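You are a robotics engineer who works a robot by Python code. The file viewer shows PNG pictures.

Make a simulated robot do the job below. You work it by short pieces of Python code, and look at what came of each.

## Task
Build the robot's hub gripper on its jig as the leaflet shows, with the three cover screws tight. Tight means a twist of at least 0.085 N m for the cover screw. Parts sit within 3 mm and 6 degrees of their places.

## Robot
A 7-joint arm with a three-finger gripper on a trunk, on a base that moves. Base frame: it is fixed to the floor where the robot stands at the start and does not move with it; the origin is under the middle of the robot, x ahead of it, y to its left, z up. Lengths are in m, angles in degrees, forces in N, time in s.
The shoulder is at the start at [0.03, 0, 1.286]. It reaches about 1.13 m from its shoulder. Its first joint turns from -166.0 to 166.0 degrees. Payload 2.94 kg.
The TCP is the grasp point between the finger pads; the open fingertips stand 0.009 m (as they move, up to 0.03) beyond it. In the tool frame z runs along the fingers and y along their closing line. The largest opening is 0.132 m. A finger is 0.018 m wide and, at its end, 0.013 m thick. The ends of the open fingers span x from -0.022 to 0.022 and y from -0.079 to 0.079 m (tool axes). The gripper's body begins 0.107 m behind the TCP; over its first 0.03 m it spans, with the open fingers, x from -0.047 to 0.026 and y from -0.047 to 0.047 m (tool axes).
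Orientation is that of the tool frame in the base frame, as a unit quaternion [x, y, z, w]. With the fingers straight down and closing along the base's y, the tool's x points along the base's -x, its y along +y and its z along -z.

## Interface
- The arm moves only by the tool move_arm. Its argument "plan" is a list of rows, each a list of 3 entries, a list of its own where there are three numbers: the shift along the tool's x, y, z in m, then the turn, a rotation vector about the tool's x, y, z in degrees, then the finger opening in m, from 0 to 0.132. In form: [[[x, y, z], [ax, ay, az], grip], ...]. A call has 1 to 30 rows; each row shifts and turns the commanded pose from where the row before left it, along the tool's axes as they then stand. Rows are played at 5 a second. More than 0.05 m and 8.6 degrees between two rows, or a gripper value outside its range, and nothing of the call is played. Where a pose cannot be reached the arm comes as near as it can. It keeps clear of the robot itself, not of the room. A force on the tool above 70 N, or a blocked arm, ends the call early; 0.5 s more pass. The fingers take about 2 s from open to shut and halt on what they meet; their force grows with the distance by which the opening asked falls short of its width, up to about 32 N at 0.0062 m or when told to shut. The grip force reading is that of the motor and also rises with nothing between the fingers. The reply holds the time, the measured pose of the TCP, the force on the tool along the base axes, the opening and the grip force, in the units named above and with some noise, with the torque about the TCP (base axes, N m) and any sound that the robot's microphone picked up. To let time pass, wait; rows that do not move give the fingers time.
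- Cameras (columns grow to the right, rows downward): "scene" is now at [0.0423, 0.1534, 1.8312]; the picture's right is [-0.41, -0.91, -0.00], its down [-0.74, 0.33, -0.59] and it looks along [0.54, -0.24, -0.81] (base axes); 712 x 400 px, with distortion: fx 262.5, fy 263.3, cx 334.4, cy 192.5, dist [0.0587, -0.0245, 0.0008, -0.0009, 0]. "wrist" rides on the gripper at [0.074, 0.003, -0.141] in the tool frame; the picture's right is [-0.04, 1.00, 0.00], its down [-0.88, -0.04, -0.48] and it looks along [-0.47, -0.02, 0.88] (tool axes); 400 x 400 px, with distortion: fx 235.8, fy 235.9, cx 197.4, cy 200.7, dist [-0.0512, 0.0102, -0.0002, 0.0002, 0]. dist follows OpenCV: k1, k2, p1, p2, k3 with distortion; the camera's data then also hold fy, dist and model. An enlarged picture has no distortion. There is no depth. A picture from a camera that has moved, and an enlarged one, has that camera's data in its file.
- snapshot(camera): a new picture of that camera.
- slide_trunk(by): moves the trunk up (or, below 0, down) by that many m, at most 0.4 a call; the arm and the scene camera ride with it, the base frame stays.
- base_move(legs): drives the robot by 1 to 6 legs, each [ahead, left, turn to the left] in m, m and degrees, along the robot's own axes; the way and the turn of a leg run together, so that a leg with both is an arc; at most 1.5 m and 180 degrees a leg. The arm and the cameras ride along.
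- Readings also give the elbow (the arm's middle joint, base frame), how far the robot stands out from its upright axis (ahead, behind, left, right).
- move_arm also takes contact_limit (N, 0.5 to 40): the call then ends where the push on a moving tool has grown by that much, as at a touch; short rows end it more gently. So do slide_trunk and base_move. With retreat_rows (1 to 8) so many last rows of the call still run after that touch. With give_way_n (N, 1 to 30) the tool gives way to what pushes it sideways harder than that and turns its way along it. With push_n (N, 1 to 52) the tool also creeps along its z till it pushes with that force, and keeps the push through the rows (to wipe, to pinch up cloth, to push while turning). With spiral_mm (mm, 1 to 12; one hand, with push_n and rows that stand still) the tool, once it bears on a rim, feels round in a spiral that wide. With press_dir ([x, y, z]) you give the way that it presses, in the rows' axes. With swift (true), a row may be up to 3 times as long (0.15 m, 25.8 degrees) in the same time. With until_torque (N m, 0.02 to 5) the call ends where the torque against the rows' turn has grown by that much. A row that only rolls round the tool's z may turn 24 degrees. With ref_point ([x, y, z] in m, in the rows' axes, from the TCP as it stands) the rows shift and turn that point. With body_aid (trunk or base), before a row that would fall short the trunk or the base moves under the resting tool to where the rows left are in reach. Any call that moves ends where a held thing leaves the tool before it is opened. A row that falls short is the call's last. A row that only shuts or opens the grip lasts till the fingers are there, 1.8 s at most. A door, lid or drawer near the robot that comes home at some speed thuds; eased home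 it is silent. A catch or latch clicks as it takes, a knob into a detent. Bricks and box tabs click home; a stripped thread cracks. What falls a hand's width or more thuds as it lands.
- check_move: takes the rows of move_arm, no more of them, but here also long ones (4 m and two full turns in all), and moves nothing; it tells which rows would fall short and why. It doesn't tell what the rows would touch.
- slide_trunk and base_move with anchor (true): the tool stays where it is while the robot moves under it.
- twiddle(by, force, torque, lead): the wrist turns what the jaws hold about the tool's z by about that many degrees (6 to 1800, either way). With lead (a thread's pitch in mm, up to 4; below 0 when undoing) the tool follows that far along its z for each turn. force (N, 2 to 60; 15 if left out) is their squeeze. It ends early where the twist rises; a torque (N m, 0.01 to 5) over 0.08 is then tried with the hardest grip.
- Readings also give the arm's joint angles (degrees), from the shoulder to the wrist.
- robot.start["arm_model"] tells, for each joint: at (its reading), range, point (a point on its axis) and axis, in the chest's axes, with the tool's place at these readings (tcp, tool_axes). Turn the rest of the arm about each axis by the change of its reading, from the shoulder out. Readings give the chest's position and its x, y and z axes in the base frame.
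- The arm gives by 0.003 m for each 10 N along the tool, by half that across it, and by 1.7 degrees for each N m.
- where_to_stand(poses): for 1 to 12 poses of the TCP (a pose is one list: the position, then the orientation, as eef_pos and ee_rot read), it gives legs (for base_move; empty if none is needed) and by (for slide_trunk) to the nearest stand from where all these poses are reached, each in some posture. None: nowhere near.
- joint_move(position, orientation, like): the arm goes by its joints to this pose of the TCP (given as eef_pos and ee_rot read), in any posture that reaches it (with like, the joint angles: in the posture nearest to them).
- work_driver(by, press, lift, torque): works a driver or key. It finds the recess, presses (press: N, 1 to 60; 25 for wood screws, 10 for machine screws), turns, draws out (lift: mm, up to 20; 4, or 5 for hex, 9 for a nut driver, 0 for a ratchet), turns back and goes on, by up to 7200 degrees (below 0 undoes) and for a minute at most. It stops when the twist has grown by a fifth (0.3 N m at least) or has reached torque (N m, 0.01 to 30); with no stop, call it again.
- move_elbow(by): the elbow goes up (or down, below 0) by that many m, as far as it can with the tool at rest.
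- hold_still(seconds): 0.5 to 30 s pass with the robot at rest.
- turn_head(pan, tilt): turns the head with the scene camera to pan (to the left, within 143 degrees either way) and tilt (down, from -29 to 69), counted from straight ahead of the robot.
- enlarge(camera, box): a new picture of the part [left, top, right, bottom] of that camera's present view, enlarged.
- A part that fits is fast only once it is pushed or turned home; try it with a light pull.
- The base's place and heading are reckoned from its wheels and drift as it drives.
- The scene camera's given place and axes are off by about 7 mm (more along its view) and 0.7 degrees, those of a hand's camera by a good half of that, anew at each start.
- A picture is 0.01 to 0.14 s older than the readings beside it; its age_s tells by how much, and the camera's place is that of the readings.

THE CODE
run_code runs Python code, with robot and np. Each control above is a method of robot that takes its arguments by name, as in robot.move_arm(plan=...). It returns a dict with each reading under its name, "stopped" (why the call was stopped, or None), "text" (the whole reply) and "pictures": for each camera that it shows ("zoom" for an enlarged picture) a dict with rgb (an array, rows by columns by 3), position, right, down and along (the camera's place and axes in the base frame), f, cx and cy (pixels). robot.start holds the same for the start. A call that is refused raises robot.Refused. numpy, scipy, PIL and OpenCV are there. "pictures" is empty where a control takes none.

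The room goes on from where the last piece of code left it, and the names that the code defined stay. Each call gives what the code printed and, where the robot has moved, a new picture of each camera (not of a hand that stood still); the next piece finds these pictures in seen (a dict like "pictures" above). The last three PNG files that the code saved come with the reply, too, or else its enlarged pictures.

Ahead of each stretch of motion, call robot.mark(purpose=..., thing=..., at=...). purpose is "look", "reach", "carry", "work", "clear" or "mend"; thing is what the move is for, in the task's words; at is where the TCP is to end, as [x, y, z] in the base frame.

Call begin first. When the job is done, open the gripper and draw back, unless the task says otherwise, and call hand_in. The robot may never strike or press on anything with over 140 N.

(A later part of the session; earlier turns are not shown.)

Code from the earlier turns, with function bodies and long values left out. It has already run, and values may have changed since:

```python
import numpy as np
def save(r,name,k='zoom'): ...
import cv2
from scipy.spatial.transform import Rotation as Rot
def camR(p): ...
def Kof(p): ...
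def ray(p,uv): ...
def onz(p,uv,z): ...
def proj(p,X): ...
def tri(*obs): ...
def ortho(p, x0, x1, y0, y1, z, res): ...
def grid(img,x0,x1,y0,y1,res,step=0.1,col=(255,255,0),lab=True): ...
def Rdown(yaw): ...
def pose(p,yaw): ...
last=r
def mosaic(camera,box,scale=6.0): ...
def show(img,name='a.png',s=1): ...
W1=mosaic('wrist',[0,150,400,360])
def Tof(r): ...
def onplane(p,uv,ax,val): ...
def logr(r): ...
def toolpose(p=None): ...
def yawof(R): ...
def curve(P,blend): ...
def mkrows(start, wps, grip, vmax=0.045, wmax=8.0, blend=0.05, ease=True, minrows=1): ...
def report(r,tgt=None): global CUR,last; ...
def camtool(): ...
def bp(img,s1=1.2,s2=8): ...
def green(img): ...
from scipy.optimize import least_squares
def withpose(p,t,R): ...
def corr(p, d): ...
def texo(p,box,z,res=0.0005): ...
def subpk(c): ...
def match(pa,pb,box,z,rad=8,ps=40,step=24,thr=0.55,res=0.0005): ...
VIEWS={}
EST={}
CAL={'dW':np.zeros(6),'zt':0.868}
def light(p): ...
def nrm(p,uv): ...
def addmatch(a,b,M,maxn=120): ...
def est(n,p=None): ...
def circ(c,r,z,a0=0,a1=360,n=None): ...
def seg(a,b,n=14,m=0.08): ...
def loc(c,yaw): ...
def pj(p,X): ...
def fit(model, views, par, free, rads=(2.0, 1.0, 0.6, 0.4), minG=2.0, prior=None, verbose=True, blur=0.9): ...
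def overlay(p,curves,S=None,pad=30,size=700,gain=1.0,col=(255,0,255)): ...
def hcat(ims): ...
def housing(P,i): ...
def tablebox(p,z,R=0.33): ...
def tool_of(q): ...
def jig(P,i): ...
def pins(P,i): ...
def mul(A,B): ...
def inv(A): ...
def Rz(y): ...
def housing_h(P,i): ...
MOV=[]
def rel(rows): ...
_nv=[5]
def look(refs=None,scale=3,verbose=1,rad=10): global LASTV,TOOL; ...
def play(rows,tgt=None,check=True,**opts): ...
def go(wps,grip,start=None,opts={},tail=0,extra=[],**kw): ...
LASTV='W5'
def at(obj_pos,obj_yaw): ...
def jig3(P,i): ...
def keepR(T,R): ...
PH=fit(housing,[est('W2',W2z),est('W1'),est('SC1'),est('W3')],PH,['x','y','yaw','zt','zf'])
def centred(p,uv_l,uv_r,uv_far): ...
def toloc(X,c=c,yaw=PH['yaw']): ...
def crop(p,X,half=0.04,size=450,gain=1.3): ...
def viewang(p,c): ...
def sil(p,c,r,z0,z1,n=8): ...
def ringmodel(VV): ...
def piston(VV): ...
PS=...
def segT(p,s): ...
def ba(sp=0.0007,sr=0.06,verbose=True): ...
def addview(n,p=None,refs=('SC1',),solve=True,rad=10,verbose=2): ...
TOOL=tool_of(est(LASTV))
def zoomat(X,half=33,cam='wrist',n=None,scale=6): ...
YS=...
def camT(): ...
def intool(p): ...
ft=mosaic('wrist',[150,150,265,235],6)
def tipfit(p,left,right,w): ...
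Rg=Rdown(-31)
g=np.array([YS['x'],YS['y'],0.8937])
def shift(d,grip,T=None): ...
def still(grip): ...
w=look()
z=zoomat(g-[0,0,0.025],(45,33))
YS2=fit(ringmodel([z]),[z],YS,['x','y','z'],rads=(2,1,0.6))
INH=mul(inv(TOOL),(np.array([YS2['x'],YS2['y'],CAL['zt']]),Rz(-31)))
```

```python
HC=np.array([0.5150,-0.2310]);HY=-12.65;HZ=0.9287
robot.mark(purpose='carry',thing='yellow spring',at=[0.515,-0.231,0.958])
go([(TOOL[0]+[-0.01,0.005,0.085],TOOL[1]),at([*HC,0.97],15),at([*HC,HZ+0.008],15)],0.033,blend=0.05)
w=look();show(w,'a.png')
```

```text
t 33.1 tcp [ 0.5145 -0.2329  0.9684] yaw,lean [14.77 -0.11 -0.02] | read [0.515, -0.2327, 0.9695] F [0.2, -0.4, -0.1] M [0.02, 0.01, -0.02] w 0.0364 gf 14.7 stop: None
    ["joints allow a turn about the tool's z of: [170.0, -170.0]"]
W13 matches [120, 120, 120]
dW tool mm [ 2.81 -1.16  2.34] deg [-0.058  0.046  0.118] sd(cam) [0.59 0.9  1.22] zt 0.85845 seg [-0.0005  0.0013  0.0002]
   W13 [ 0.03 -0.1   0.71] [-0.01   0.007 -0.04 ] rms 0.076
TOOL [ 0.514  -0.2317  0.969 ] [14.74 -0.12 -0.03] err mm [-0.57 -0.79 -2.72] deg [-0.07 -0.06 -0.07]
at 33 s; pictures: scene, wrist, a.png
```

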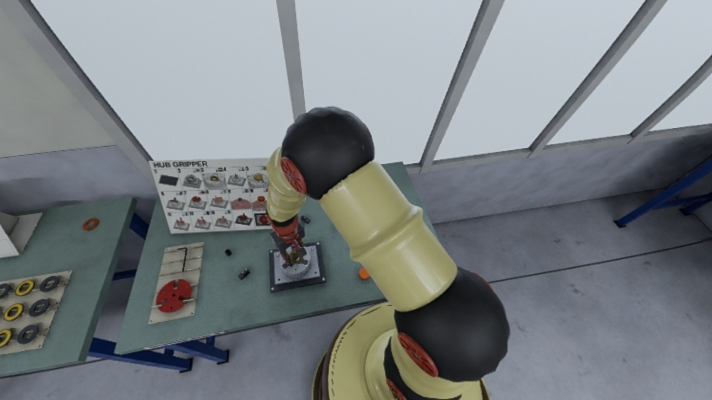

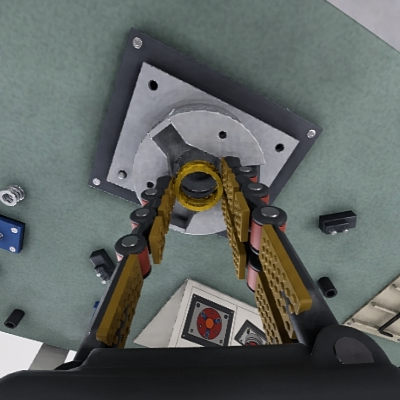

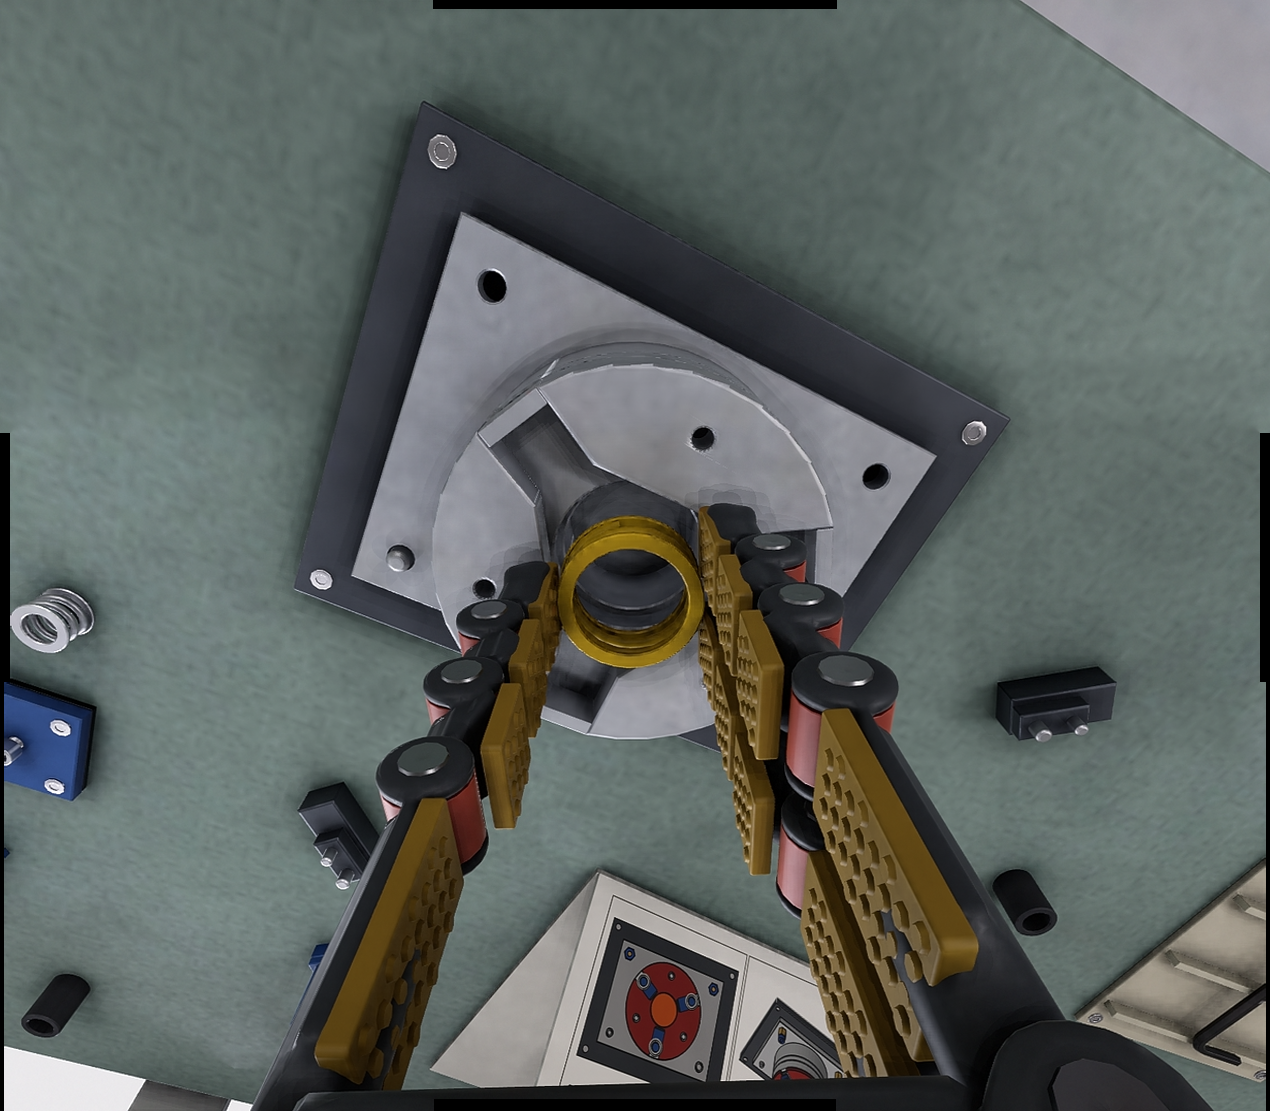

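```python
def housing_j(P,i):
    C=housing(P,3);L=loc((P['x'],P['y']),P['yaw'])
    return [C[k] for k in(0,2,3,4,7,9)]+[circ((P['x'],P['y']),P['R'],P['zt'],P['yaw']+132,P['yaw']+228,24),circ((P['x'],P['y']),P['R'],P['zt'],P['yaw']+252,P['yaw']+300,14),circ((P['x'],P['y']),P['R'],P['zt'],P['yaw']+12,P['yaw']+45,10)]
PHJ=fit(housing_j,[est(LASTV)],dict(PH,x=HC[0],y=HC[1],yaw=HY,zt=HZ,zf=HZ-0.049),['x','y','yaw','zt','zf'],rads=(1.5,1,0.6))
HC=np.array([PHJ['x'],PHJ['y']]);HY=PHJ['yaw'];HZ=PHJ['zt']
print('spring bottom now',mul(TOOL,INH)[0])
g=at([*HC,HZ-0.0085],15)[0]
go([(np.r_[g[:2],TOOL[0][2]-0.004],TOOL[1]),(g,TOOL[1])],0.033,vmax=0.0018,blend=0.002,ease=False,opts=dict(contact_limit=2.5))
w=look();print('spring bottom',mul(TOOL,INH)[0]-[*HC,HZ],'tip ext',TOOL[0][2]-HZ);show(zoomat([*HC,HZ],(55,50)),'a.png',1.4)
```

```text
{'x': 0.51501, 'y': -0.23102, 'yaw': -12.71, 'zt': 0.92855, 'zf': 0.87949} n 220 / 220 med px 0.27
spring bottom now [ 0.5145 -0.2318  0.934 ]
t 35.0 tcp [ 0.5144 -0.2319  0.9613] yaw,lean [14.77 -0.12  0.02] | read [0.5135, -0.2308, 0.9621] F [0.4, 0.4, 0.4] M [-0.02, 0.02, -0.03] w 0.0364 gf 14.8 stop: stopped in row 7: the force on the tool changed by as much as was asked; the commanded pose now lies on the row's line, as far along as the tool got
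    ["joints allow a turn about the tool's z of: [170.0, -170.0]", "stopped in row 7: the force on the tool changed by as much as was asked; the commanded pose now lies on the row's line, as far along as the tool got"]
W14 matches [120, 120, 120]
dW tool mm [ 2.79 -1.13  2.34] deg [-0.058  0.047  0.121] sd(cam) [0.57 0.87 1.22] zt 0.85853 seg [-0.0006  0.0013  0.0002]
   W14 [-0.19  0.06 -0.65] [-0.008  0.     0.003] rms 0.066
TOOL [ 0.5135 -0.2305  0.9606] [14.79 -0.12  0.02] err mm [-1.02  0.44  5.53] deg [ 0.05 -0.    0.05]
spring bottom [-0.001   0.0004 -0.003 ] tip ext 0.032095265896577074
at 35 s; pictures: scene, wrist, a.png
```

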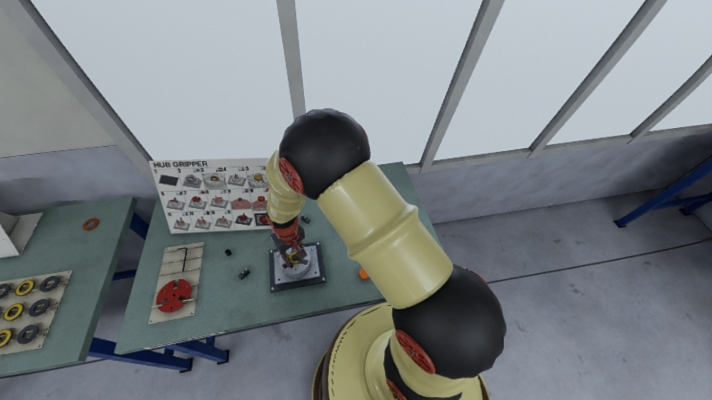

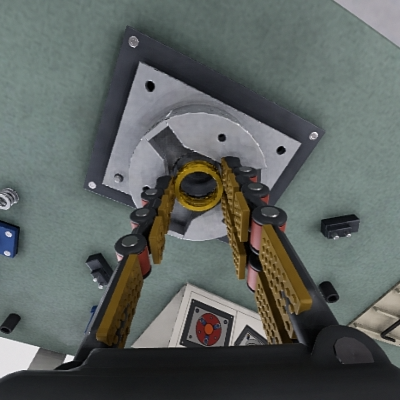

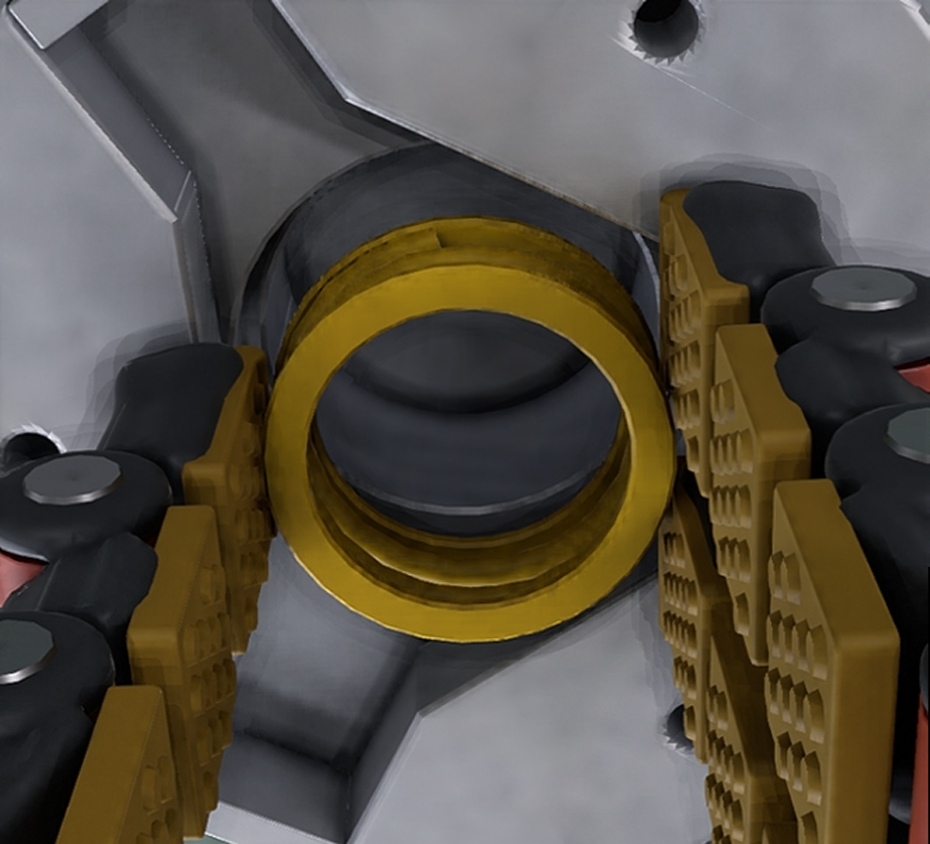

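```python
robot.mark(purpose='clear',thing='yellow spring',at=TOOL[0].tolist())
play([still(0.046)])
show(zoomat([*HC,HZ],(55,50)),'a.png',1.4)
```

```text
t 36.1 tcp [ 0.5135 -0.2331  0.9612] yaw,lean [14.78 -0.16 -0.08] | read [0.5125, -0.2322, 0.9613] F [0.2, -0.2, -0.6] M [0.04, 0.0, 0.01] w 0.0454 gf 0.0 stop: None
    ['mean force: [0.06, 0.09, 0.0]', "joints allow a turn about the tool's z of: [170.0, -170.0]"]
at 36 s; pictures: scene, wrist, a.png
```

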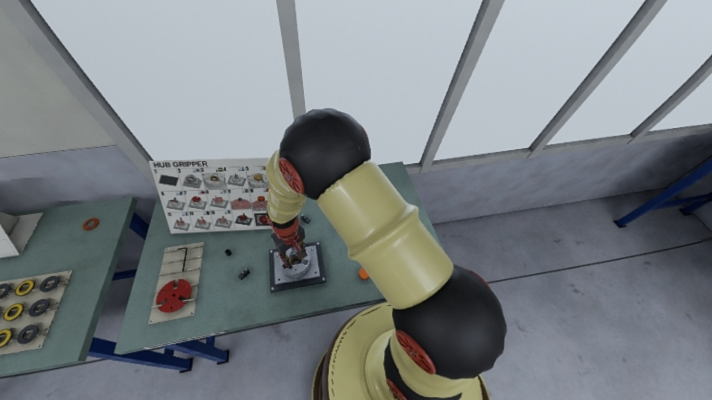

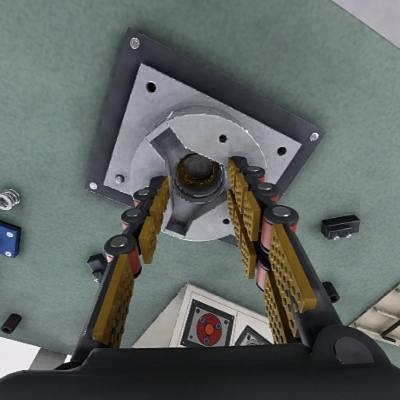

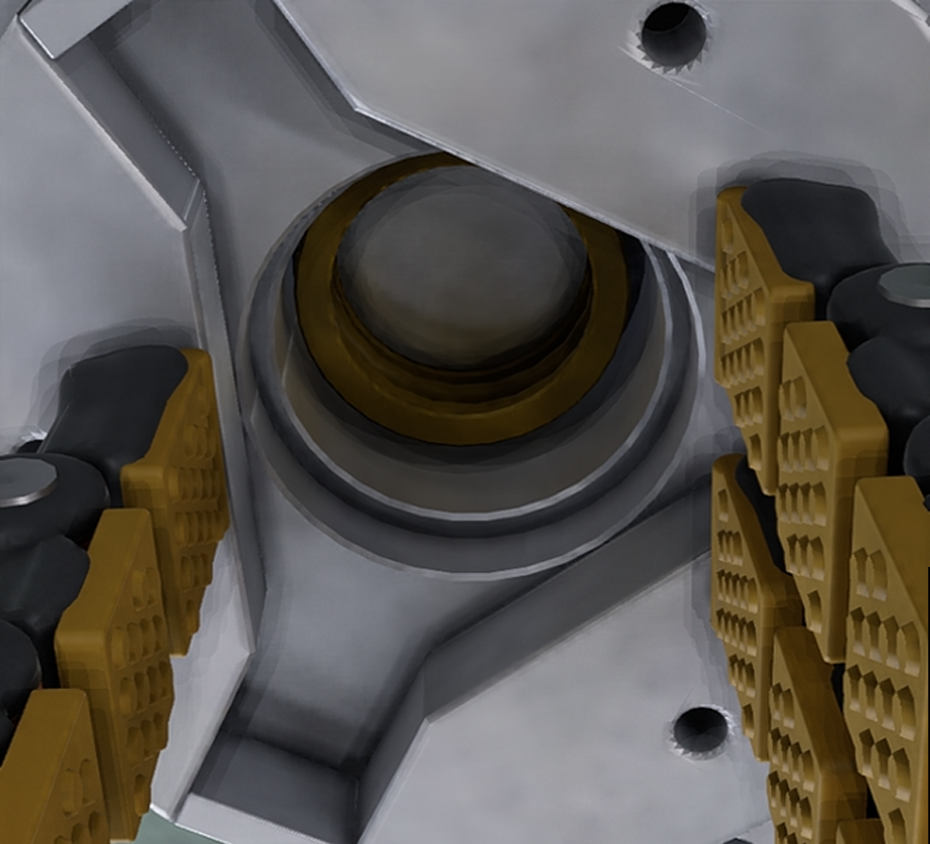

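```python
MOV[-1]['after']=None
w=look();z=zoomat([*HC,HZ-0.02],(35,35))
def m(P,i): return [circ((P['x'],P['y']),YS['R'],P['z'],-80+15,150,40),circ((P['x'],P['y']),YS['r'],P['z'],-120,140,40)]
o=onz(z,[(465/1.4,0)],0.894)
SP=fit(m,[z],dict(x=HC[0],y=HC[1]-0.002,z=0.894),['x','y','z'],rads=(3,2,1,0.5),minG=1)
print('spring off centre',np.array([SP['x'],SP['y']])-HC)
VV=[est('SC1'),est('W2'),est('W10')]
PS=fit(piston(VV),VV,PS,['x','y','R','z','r1','z1','r2','z2'],rads=(1.5,1,0.6))
show(hcat([overlay(z,m(SP,0),size=500,gain=1.6),overlay(VV[2],piston(VV)(PS,2),size=700)]),'a.png')
```

```text
W15 matches [120, 120, 120]
dW tool mm [ 2.77 -1.12  2.34] deg [-0.061  0.045  0.122] sd(cam) [0.56 0.86 1.21] zt 0.85857 seg [-0.0006  0.0014  0.0001]
   W15 [-0.06  0.17 -0.25] [ 0.045 -0.022 -0.024] rms 0.06
TOOL [ 0.5128 -0.2313  0.961 ] [14.76 -0.13 -0.04] 
{'x': 0.51498, 'y': -0.23178, 'z': 0.89273} n 77 / 80 med px 0.75
spring off centre [-0.     -0.0008]
{'x': 0.82987, 'y': -0.64985, 'R': 0.02019, 'z': 0.86735, 'r1': 0.00776, 'z1': 0.89081, 'r2': 0.0048, 'z2': 0.9212} n 394 / 398 med px 0.4
at 36 s; pictures: a.png
```

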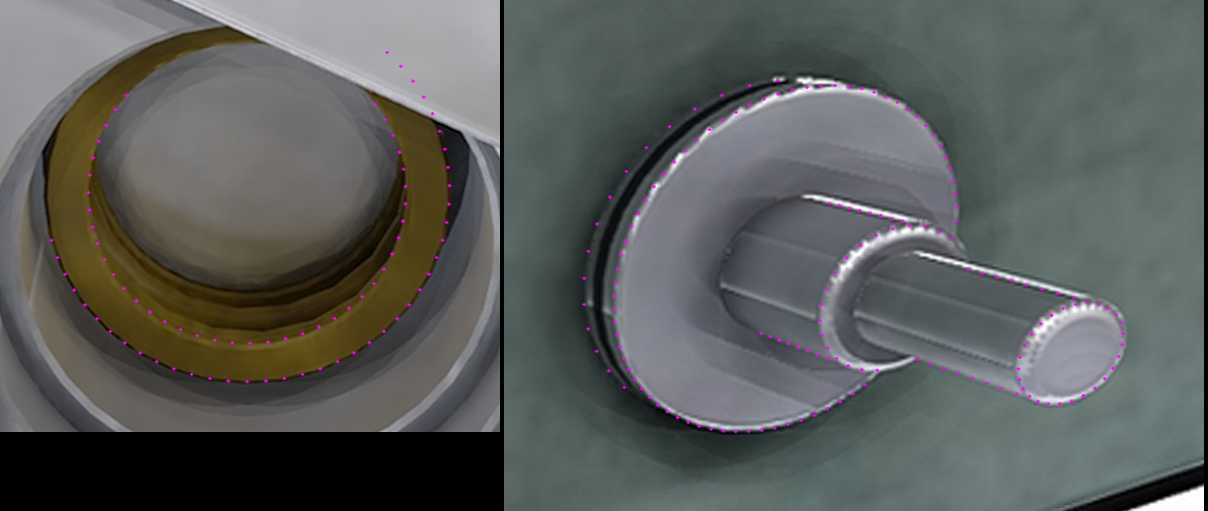

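```python
g=np.array([PS['x'],PS['y'],0.928]);Rg=Rdown(-21)
robot.mark(purpose='reach',thing='piston',at=g.tolist())
go([(TOOL[0]+[0,0,0.04],TOOL[1]),(g+[-0.01,0.01,0.075],Rg),(g+[0,0,0.035],Rg),(g,Rg)],0.03,blend=0.04)
w=look();show(w,'a.png',0.7)
q=dict(VIEWS['SC1']);sp=robot.snapshot(camera='scene')['pictures']['scene'];u=proj(sp,g-[0.012,0,0.01]);print(u)
show(mosaic('scene',[u[0]-20,u[1]-30,u[0]+20,u[1]+20]),'b.png',1.5)
```

```text
t 39.6 tcp [ 0.8326 -0.6523  0.9293] yaw,lean [-20.68   0.21  -0.17] | read [0.8311, -0.6534, 0.9297] F [-0.3, 0.0, 0.7] M [0.02, 0.02, -0.03] w 0.0296 gf 0.2 stop: None
    ["joints allow a turn about the tool's z of: [170.0, -170.0]"]
W16 matches [120, 120, 120]
dW tool mm [ 2.75 -1.15  2.34] deg [-0.065  0.051  0.115] sd(cam) [0.55 0.86 1.21] zt 0.85855 seg [-0.0007  0.0014 -0.    ]
   W16 [-0.3  -0.92  0.49] [ 0.102  0.08  -0.032] rms 0.066
TOOL [ 0.8313 -0.6517  0.9296] [-20.71   0.13  -0.07] err mm [ 1.47 -1.82  1.63] deg [-0.07 -0.13  0.29]
[357.4252 163.4676]
at 40 s; pictures: scene, wrist, a.png, b.png
```

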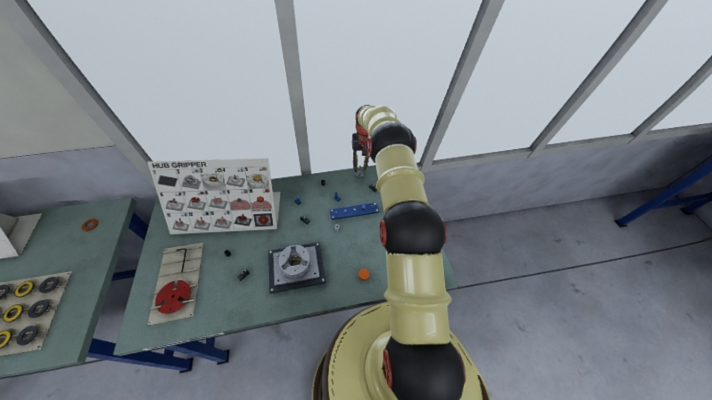

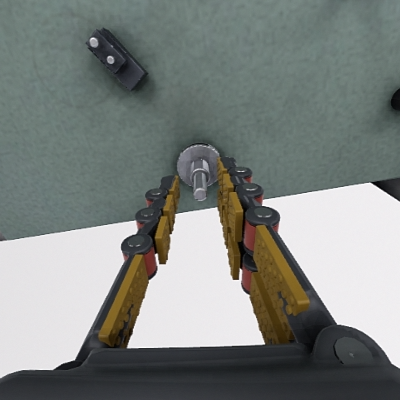

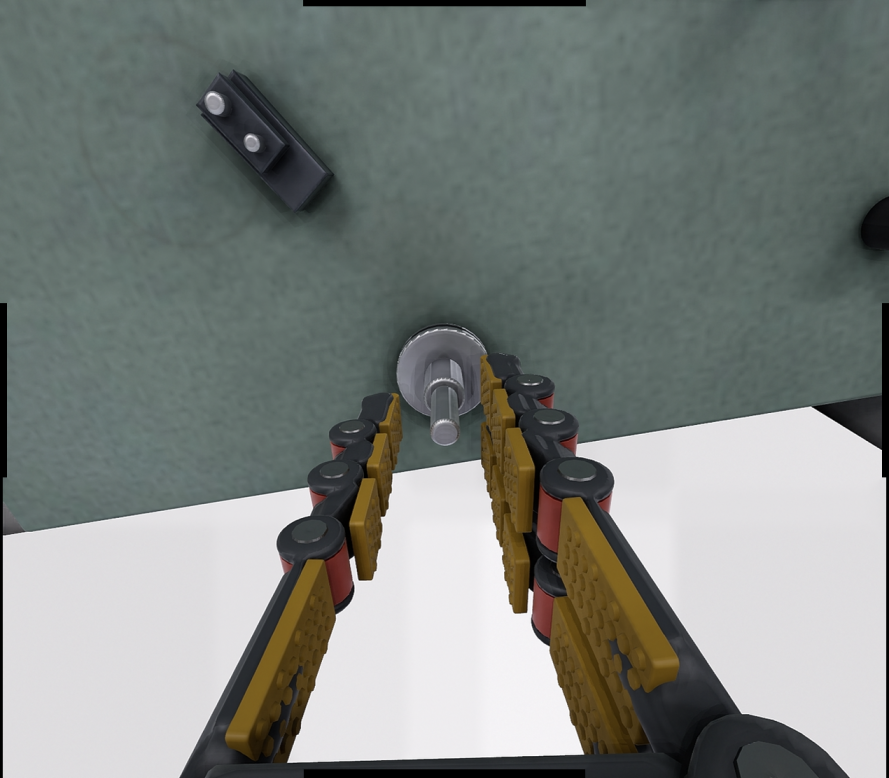

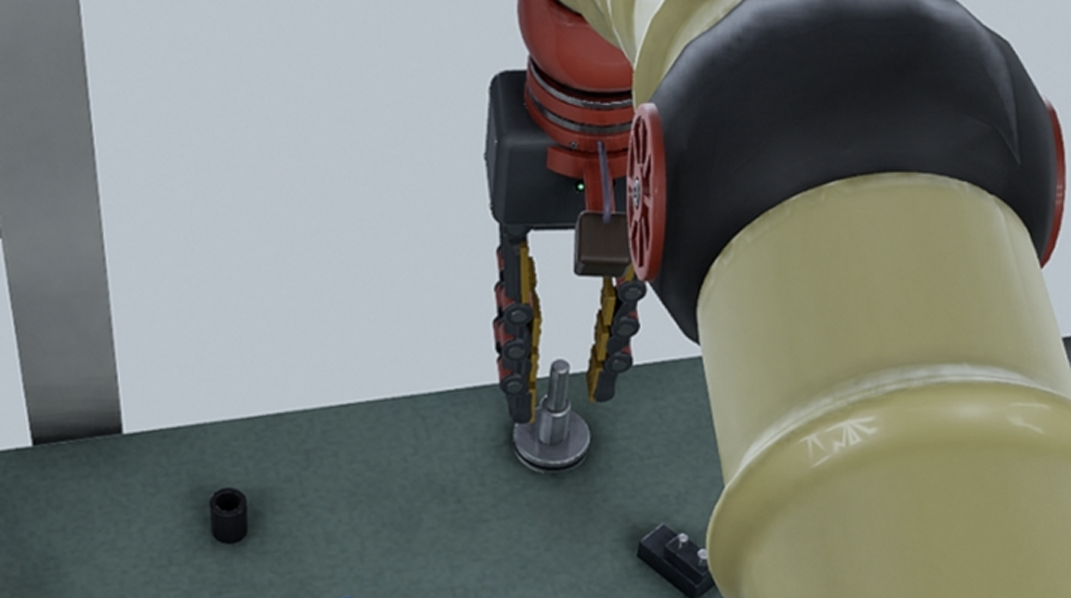

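```python
def locate(p,q0,refs=('SC1',),box=None,rad=10,step=24,verbose=True):
    # pose of one picture against fixed reference views
    q=withpose(p,q0['position'],camR(q0));zt=CAL['zt']
    for it,rd in enumerate([rad,4] if rad>12 else [rad]):
        UV=[];XX=[]
        for b in refs:
            M=match(q,est(b),box or tablebox(q,zt),zt,rad=rd,step=step)
            if M is None: continue
            ok=np.linalg.norm(M[3]-np.median(M[3],0),axis=1)<0.006
            if ok.sum()<2: continue
            UV.append(M[0][ok]);XX.append(np.atleast_2d(onz(est(b),M[1][ok],zt)))
        n=nrm(q,np.vstack(UV));XX=np.vstack(XX);t0,M0=np.array(q['position']),camR(q)
        def f(d):
            M=M0@Rot.from_rotvec(d[3:]).as_matrix();t=t0+d[:3];r=n@M.T
            return np.r_[((t[:2]+r[:,:2]*((zt-t[2])/r[:,2])[:,None]-XX[:,:2])/0.00012).ravel(),d[:3]/(0.0008 if p['cam']=='wrist' else 0.004),d[3:]/(0.0012 if p['cam']=='wrist' else 0.004)]
        s=least_squares(f,np.zeros(6),x_scale=1e-3,loss='cauchy',f_scale=2.5);d=s.x
        q=withpose(p,t0+d[:3],M0@Rot.from_rotvec(d[3:]).as_matrix())
    if verbose: print('located n',len(XX),'med mm',round(float(np.median(abs(s.fun[:-6])))*0.12,3),'shift',np.round((q['position']-q0['position'])*1e3,2))
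    return q
def sceneview(box):
    p=mosaic('scene',box);q0=corr(withpose(p,*segT(p,CAL['seg'])),CAL[('d','SC1')])
    return locate(p,q0,box=(0.2,1.05,-0.9,0.4),rad=14,step=30)
s=sceneview([290,135,400,260])
tipg=mul(TOOL,(np.array([0,0,0.028]),Rot.identity()))[0]
a=crop(s,tipg,0.05,800,1.5);zz=zoomat(tipg,(40,33));b=crop(zz,tipg,0.035,800,1.3)
def padlines(w,zt_):
    C=[]
    for y,xs in((-w/2,(0.009,-0.009)),(w/2,(0.022,0.004)),(w/2,(-0.004,-0.022))):
        sgn=np.sign(y)
        for P_ in(seg([xs[0],y,zt_],[xs[1],y,zt_],6,0),seg([xs[0],y,zt_],[xs[0],y+sgn*0.013,zt_],6,0),seg([xs[0],y,zt_],[xs[0],y,zt_-0.026],6,0)): C.append(TOOL[0]+TOOL[1].apply(P_))
    return C
def draw(q,C,col=(255,0,255)):
    im=q['rgb'].copy()
    for c in C:
        for u in pj(q,np.atleast_2d(c[0] if isinstance(c,tuple) else c)): cv2.circle(im,tuple(np.round(u*16).astype(int)),22,col,-1,cv2.LINE_AA,4)
    return im
show(hcat([draw(a,padlines(0.0296,0.028)),draw(b,padlines(0.0296,0.028))]),'a.png')
```

```text
located n 512 med mm 0.049 shift [ 0.37 -0.03  0.82]
at 40 s; pictures: a.png
```

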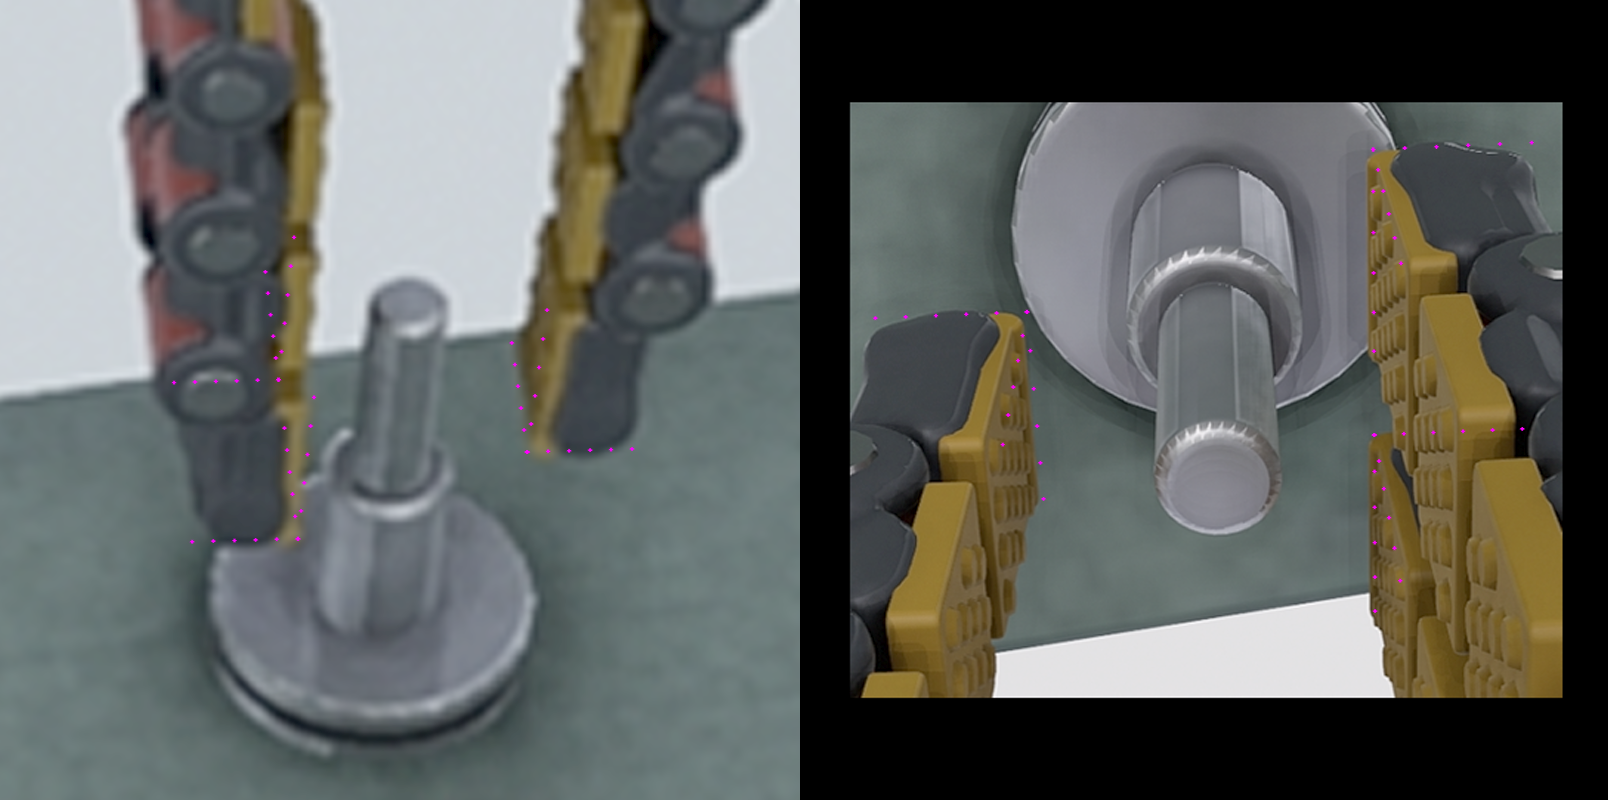

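```python
TIP=0.030
def piston_c(VV):
    def m(P,i):
        c=(P['x'],P['y']);a=viewang(VV[i],c)
        return [circ(c,P['R'],P['z'],a-75,a+75,24),circ(c,P['r1'],P['z1'],a-100,a+100),circ(c,P['r2'],P['z2'],a+80,a+280)]+sil(VV[i],c,P['r2'],P['z1']+0.008,P['z2']-0.002,14)+sil(VV[i],c,P['r1'],P['z']+0.002,P['z']+0.02)
    return m
z=zoomat([PS['x'],PS['y'],0.89],(33,50))
PS1=fit(piston_c([z]),[z],PS,['x','y','r2','r1'],rads=(1,0.6,0.3))
g=np.array([PS1['x'],PS1['y'],0.927])-TOOL[1].apply([0,0.0005,0])
play([shift(g-TOOL[0],0.02),still(0.02),still(0.003)],(g,TOOL[1]))
w=look();z=zoomat([PS['x'],PS['y'],0.89],(33,50))
show(overlay(z,piston_c([z])(PS1,0),S=1.6,pad=100),'a.png')
```

```text
{'x': 0.82963, 'y': -0.64997, 'r2': 0.00497, 'r1': 0.00795} n 97 / 100 med px 0.49
t 41.9 tcp [ 0.8309 -0.6494  0.9275] yaw,lean [-20.73   0.14   0.03] | read [0.8292, -0.649, 0.9272] F [0.6, 0.4, 0.7] M [-0.04, 0.0, 0.0] w 0.0075 gf 20.4 stop: None
    ['mean force: [-0.12, -0.08, -0.1]', "joints allow a turn about the tool's z of: [170.0, -170.0]"]
W17 matches [120, 120, 120]
dW tool mm [ 2.78 -1.21  2.34] deg [-0.065  0.055  0.111] sd(cam) [0.55 0.86 1.21] zt 0.85859 seg [-0.0008  0.0014 -0.    ]
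   W17 [-0.75  0.12 -0.58] [-0.01   0.045  0.008] rms 0.057
TOOL [ 0.8293 -0.6479  0.9269] [-20.72   0.09   0.02] err mm [-0.18  2.55 -0.13] deg [ 0.09  0.04 -0.01]
at 42 s; pictures: scene, wrist, a.png
```

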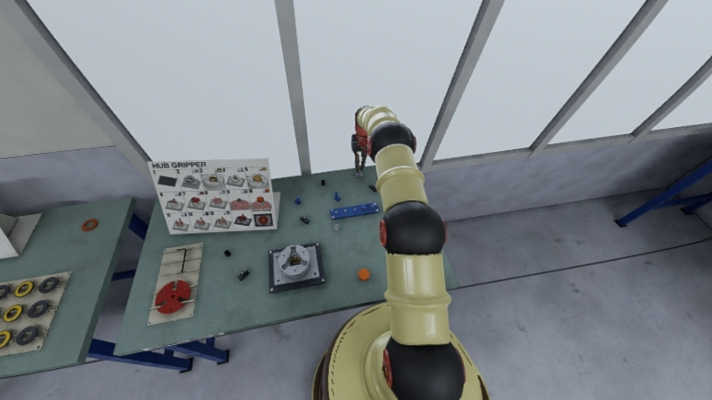

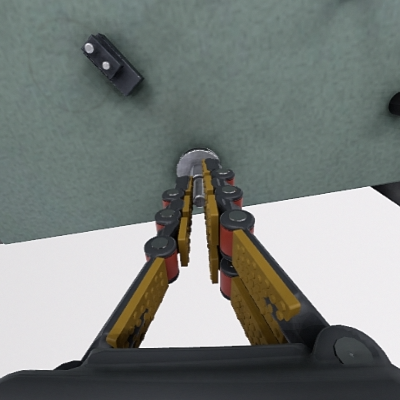

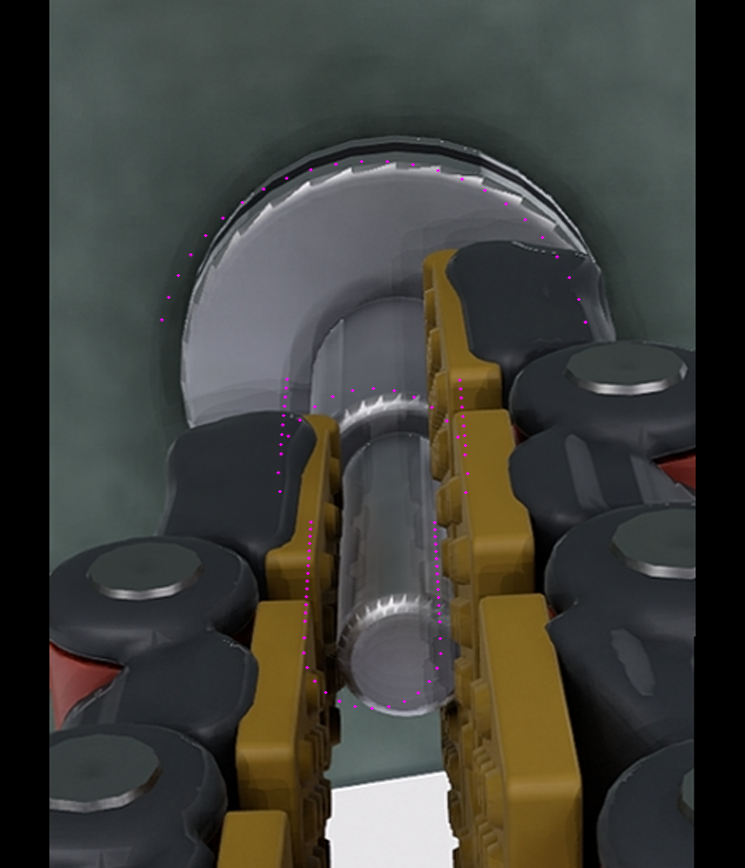

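```python
def chain(start=0):
    C=None
    for k,m in enumerate(MOV):
        if C is None: C=tool_of(est(m['before']))
        C=mul(C,m['rel'])
        if m.get('after') in EST:
            A=tool_of(est(m['after']))
            if k>=start: print(k,m['after'],'e',np.round((A[0]-C[0])*1e3,2),np.round(np.degrees((A[1]*C[1].inv()).as_rotvec()),2),'len',round(np.linalg.norm(m['rel'][0]),4),'n',len(m['rows']),m['q'],'STOP' if m['stopped'] else '')
            if m['stopped']: C=A
        elif m.get('after')=='none': C=None
chain()
def piston_h(VV):
    def m(P,i):
        c=(P['x'],P['y']);a=viewang(VV[i],c)
        return [circ(c,P['R'],P['z'],a-90,a-20,16),circ(c,P['R'],P['z0'],a-45,a+45,24),circ((P['x2'],P['y2']),P['r2'],P['z2'],a+130,a+300)]
    return m
p0=dict(PS1,x=PS1['x']+0.001,y=PS1['y']+0.0023,x2=PS1['x']+0.001,y2=PS1['y']+0.0025,R=0.0204)
PS2=fit(piston_h([z]),[z],p0,['x','y','x2','y2'],rads=(1,0.6,0.3))
show(overlay(z,piston_h([z])(PS2,0),S=2.0,pad=40),'a.png')
print(mul(inv(TOOL),(np.array([PS2['x'],PS2['y'],CAL['zt']]),Rz(0)))[0],mul(inv(TOOL),(np.array([PS2['x2'],PS2['y2'],PS2['z2']]),Rz(0)))[0])
```

```text
0 W6 e [ 0.65  1.61 -2.09] [-0.03 -0.18 -0.01] len 0.2019 n 8 [-12.3, 16.6, 44.7, 96.0, 0.3, 22.3, 24.4] 
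1 W7 e [ 0.54  0.54 -1.17] [-0.09 -0.37  0.05] len 0.0053 n 3 [-12.0, 16.9, 45.0, 95.9, 0.3, 21.8, 24.0] 
2 W8 e [-0.2   0.51 -0.61] [-0.    0.04  0.03] len 0.002 n 3 [-12.0, 17.3, 44.8, 95.6, 0.9, 22.4, 23.5] 
3 W9 e [0.05 0.13 2.38] [ 0.02 -0.27  0.09] len 0.0191 n 10 [-12.1, 19.1, 45.6, 94.5, 0.6, 20.5, 23.9] 
6 W11 e [-2.07  1.01  1.15] [ 0.01 -0.11 -0.17] len 0.0763 n 5 [30.6, 69.2, 14.7, 37.2, 0.1, 58.4, 0.3] 
7 W12 e [-1.38  0.7   0.96] [ 0.16  0.09 -0.18] len 0.0025 n 2 [30.6, 70.6, 13.8, 36.0, 0.2, 59.5, 0.3] 
8 W13 e [-0.    0.41  0.23] [ 0.09  0.05 -0.25] len 0.6246 n 17 [-17.4, 9.6, 44.7, 102.4, 0.0, 23.1, 2.5] 
9 W14 e [-1.05  0.84  5.66] [ 0.13  0.04 -0.2 ] len 0.014 n 8 [-17.5, 10.5, 45.2, 101.9, 0.2, 22.2, 2.4] STOP
10 W15 e [-0.73 -0.9   0.35] [-0.06  0.02 -0.03] len 0.0 n 1 [-17.5, 10.4, 45.2, 102.0, 0.0, 22.2, 2.5] 
11 W16 e [ 0.64 -2.8   2.3 ] [-0.12 -0.11  0.27] len 0.5261 n 15 [20.9, 61.0, 18.2, 44.1, 0.0, 56.3, -0.4] 
12 W17 e [ 0.46 -0.26  2.13] [-0.03 -0.08  0.26] len 0.0035 n 3 [20.7, 60.4, 18.7, 44.8, 0.1, 55.6, -0.2] 
{'x': 0.83154, 'y': -0.64777, 'x2': 0.83106, 'y2': -0.64738} n 50 / 53 med px 0.91
[-0.002   0.0008  0.0683] [-0.0015  0.0011  0.0057]
at 42 s; pictures: a.png
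```

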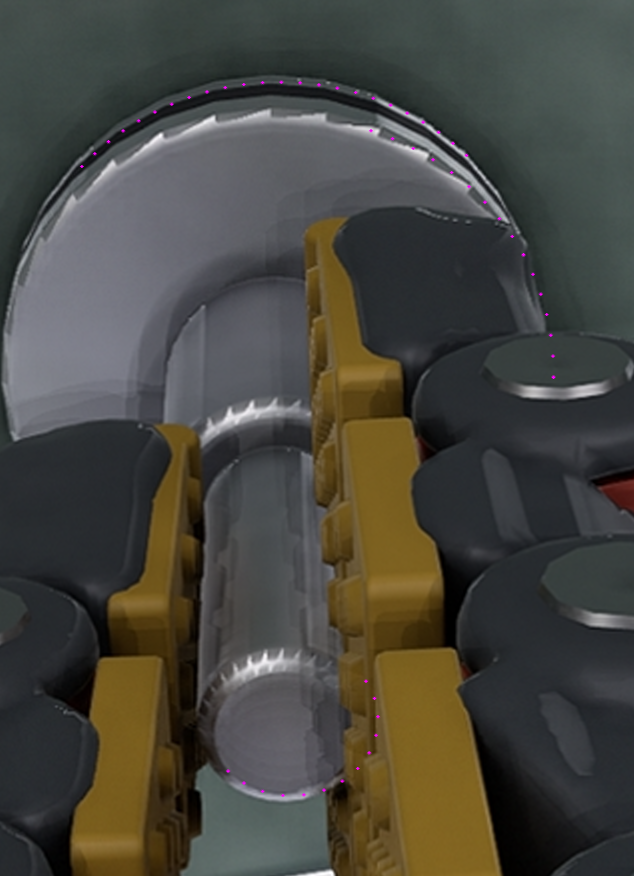

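```python
def fmask(p,w,T=None,grow=0.0006):
    T=T or tool_of(p);m=np.zeros(p['rgb'].shape[:2],np.uint8);tz=tipz(w)
    for sgn,xs in((-1,(0.009,-0.009)),(1,(0.022,0.004)),(1,(-0.004,-0.022))):
        for z0,z1,t0,t1,dx in((tz+grow,tz-0.026,0.0135,0.016,0.0),(tz-0.02,tz-0.075,0.021,0.026,0.0015)):
            P=[[x+np.sign(x-np.mean(xs))*(grow+dx),sgn*(w/2+y)-0.0004,zz] for x in xs for zz,t in((z0,t0),(z1,t1)) for y in(-grow,t)]
            u=pj(p,T[0]+T[1].apply(P));cv2.fillConvexPoly(m,cv2.convexHull(np.round(u).astype(np.int32)),1)
    return m
def tipz(w): return np.interp(w,[0,0.02,0.04,0.055,0.08,0.11,0.132],[0.030,0.030,0.0295,0.028,0.024,0.017,0.009])
def masked(p,w=None):
    q=dict(p);q['mask']=fmask(p,last['width'] if w is None else w)|(p['rgb'].max(-1)==0).astype(np.uint8);return q
import inspect
_fit0=fit
def fit(model,views,par,free,**kw):
    keep={}
    def m2(P,i):
        out=[]
        for k,c in enumerate(model(P,i)):
            c,pl=c if isinstance(c,tuple) else (c,0);p=views[i]
            if (i,k) not in keep:
                u=pj(p,c);H,W=p['rgb'].shape[:2];ok=(u[:,0]>3)&(u[:,1]>3)&(u[:,0]<W-4)&(u[:,1]<H-4)
                if 'mask' in p:
                    if 'maskd' not in p: p['maskd']=cv2.dilate(p['mask'],np.ones((5,5),np.uint8))
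                    ok&=p['maskd'][u[:,1].clip(0,H-1).astype(int),u[:,0].clip(0,W-1).astype(int)]==0
                idx=np.where(ok)[0];keep[(i,k)]=(len(c),[r for r in np.split(idx,np.where(np.diff(idx)>1)[0]+1) if len(r)>=3])
            n,runs=keep[(i,k)]
            if len(c)!=n: t=np.linspace(0,len(c)-1,n);c=np.stack([np.interp(t,np.arange(len(c)),c[:,j]) for j in range(3)],1)
            out+=[(c[r],pl) for r in runs]
        return out
    P=_fit0(m2,views,par,free,**kw);fit.curves=lambda i:m2(P,i);return P
def piston_h(VV):
    def m(P,i):
        c=(P['x'],P['y']);a=viewang(VV[i],c);c2=(P['x2'],P['y2'])
        return [circ(c,P['R'],P['z'],a-110,a+110,60),circ(c,P['R'],P['z0'],a-40,a+40,24),circ(c2,P['r2'],P['z2'],a+90,a+270,24)]+sil(VV[i],c,P['r1'],P['z']+0.002,P['z']+0.02)
    return m
z0=zoomat([PS['x'],PS['y'],0.89],(33,50));zm=masked(z0)
p0=dict(PS1,x=PS1['x']+0.0008,y=PS1['y']+0.0023,x2=PS1['x']+0.0012,y2=PS1['y']+0.0025)
PS2=fit(piston_h([zm]),[zm],p0,['x','y','x2','y2','R'],rads=(1,0.6,0.3))
v=dict(zm);v['rgb']=(zm['rgb']*(1-0.4*zm['mask'][...,None])).astype(np.uint8)
show(overlay(v,fit.curves(0),S=2.0,pad=40),'a.png')
print(mul(inv(TOOL),(np.array([PS2['x'],PS2['y'],CAL['zt']]),Rz(0)))[0],mul(inv(TOOL),(np.array([PS2['x2'],PS2['y2'],PS2['z2']]),Rz(0)))[0])
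```

```text
{'x': 0.8318, 'y': -0.64789, 'x2': 0.8312, 'y2': -0.648, 'R': 0.02077} n 67 / 68 med px 0.72
[-0.0023  0.0008  0.0683] [-0.0018  0.0006  0.0057]
at 42 s; pictures: a.png
```

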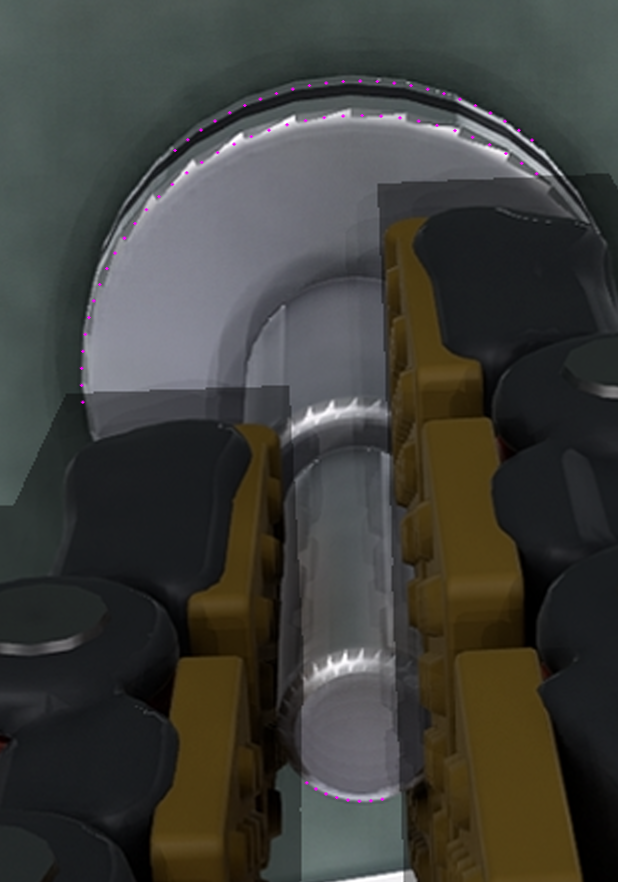

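```python
_ct=camT();CT=[_ct[0]+np.array([0.0015,0.0004,0]),_ct[1]]
def camT(): return CT[0],CT[1]
def tool_of(q):
    R=Rot.from_matrix(camR(q))*CT[1].inv();return np.array(q['position'])-R.apply(CT[0]),R
def fmask(p,w,T=None,grow=0.0004):
    T=T or tool_of(p);m=np.zeros(p['rgb'].shape[:2],np.uint8);tz=tipz(w)
    for sgn,xs in((-1,(0.009,-0.009)),(1,(0.022,0.004)),(1,(-0.004,-0.022))):
        for z0,z1,t0,t1,dx,y0 in((tz+grow,tz-0.026,0.0135,0.016,0.0,-grow),(tz-0.02,tz-0.075,0.021,0.026,0.0015,0.0008)):
            P=[[x+np.sign(x-np.mean(xs))*(grow+dx),sgn*(w/2+y),zz] for x in xs for zz,t in((z0,t0),(z1,t1)) for y in(y0,t)]
            u=pj(p,T[0]+T[1].apply(P));cv2.fillConvexPoly(m,cv2.convexHull(np.round(u).astype(np.int32)),1)
    return m
FROZEN=[k for k in VIEWS if k[0]=='W'];DEV=[]
def look(scale=3,rad=12):
    global TOOL,LASTV
    _nv[0]+=1;n='W%d'%_nv[0];p=mosaic('wrist',[0,0,400,350],scale)
    q0=corr(withpose(p,*segT(p,CAL['seg'])),CAL['dW'])
    c=q0['position']+np.array(q0['along'])*0.2
    o=sorted(FROZEN,key=lambda k:np.linalg.norm(EST[k][0]+EST[k][1][:,2]*0.2-c))
    q=locate(p,q0,refs=('SC1',)+tuple(o[:2]),rad=rad,step=20,verbose=False)
    VIEWS[n]=p;EST[n]=(q['position'],camR(q));TOOL=tool_of(q);LASTV=n;DEV.append((q0,q['position']-q0['position']));DEV[-1]=(light(q0),DEV[-1][1]);s=''
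    if MOV and MOV[-1].get('after') is None:
        MOV[-1]['after']=n;g=MOV[-1].get('tgt')
        if g is not None: s='err mm %s deg %s'%(np.round((TOOL[0]-g[0])*1e3,2),np.round(np.degrees((TOOL[1]*g[1].inv()).as_rotvec()),2))
    print(n,'TOOL',TOOL[0],np.round(yawof(TOOL[1]),2),s,'dev',np.round(DEV[-1][1]*1e3,1));return q
TOOL=tool_of(est(LASTV))
INH=(np.array([-0.0004,0.0011,0.0683]),mul(inv(TOOL),(np.zeros(3),Rz(-20.72)))[1])
HOLD0=intool(z0)
robot.mark(purpose='carry',thing='piston',at=[0.515,-0.231,0.962])
def up(T,dz): return (T[0]+[0,0,dz],T[1])
go([(TOOL[0]+[-0.01,0.005,0.085],TOOL[1]),at([*HC,0.965],10),at([*HC,HZ+0.004],10)],0.003,blend=0.05)
w=look();robot.hold_still(seconds=1.0);w=look();show(w,'a.png',0.7)
z=zoomat(mul(TOOL,(np.array([0,0,0.037]),Rz(0)))[0],(33,50));print(mul(TOOL,INH)[0]-[*HC,HZ])
def sametool(p,ref): # redraw p in the pixel grid of ref (both ride on the hand)
    s=ref['f']/p['f'];M=np.array([[s,0,ref['cx']-s*p['cx']],[0,s,ref['cy']-s*p['cy']]]);return cv2.warpAffine(p['rgb'],M,ref['rgb'].shape[1::-1],flags=cv2.INTER_CUBIC)
a=sametool(z,z0);g1=cv2.cvtColor(a,cv2.COLOR_RGB2GRAY);g0=cv2.cvtColor(z0['rgb'],cv2.COLOR_RGB2GRAY)
show(hcat([z0['rgb'],a,np.dstack([g0,g1,g1])]),'b.png',1.3)
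```

```text
t 46.0 tcp [ 0.5164 -0.231   0.9973] yaw,lean [ 9.96 -0.05 -0.13] | read [0.5161, -0.2304, 0.9973] F [0.9, 1.6, -2.3] M [-0.02, -0.01, 0.02] w 0.0075 gf 20.5 stop: None
    ["joints allow a turn about the tool's z of: [160.0, -180.0]"]
W18 TOOL [ 0.5172 -0.23    0.9976] [ 9.9  -0.06 -0.13] err mm [ 2.47  2.23 -3.28] deg [-0.2   0.13 -0.1 ] dev [ 0.1 -0.2  0.3]
W19 TOOL [ 0.5169 -0.2298  0.9978] [ 9.93 -0.03 -0.16]  dev [ 0.1 -0.3  0.3]
[0.0021 0.0022 0.0009]
at 47 s; pictures: scene, wrist, a.png, b.png
```

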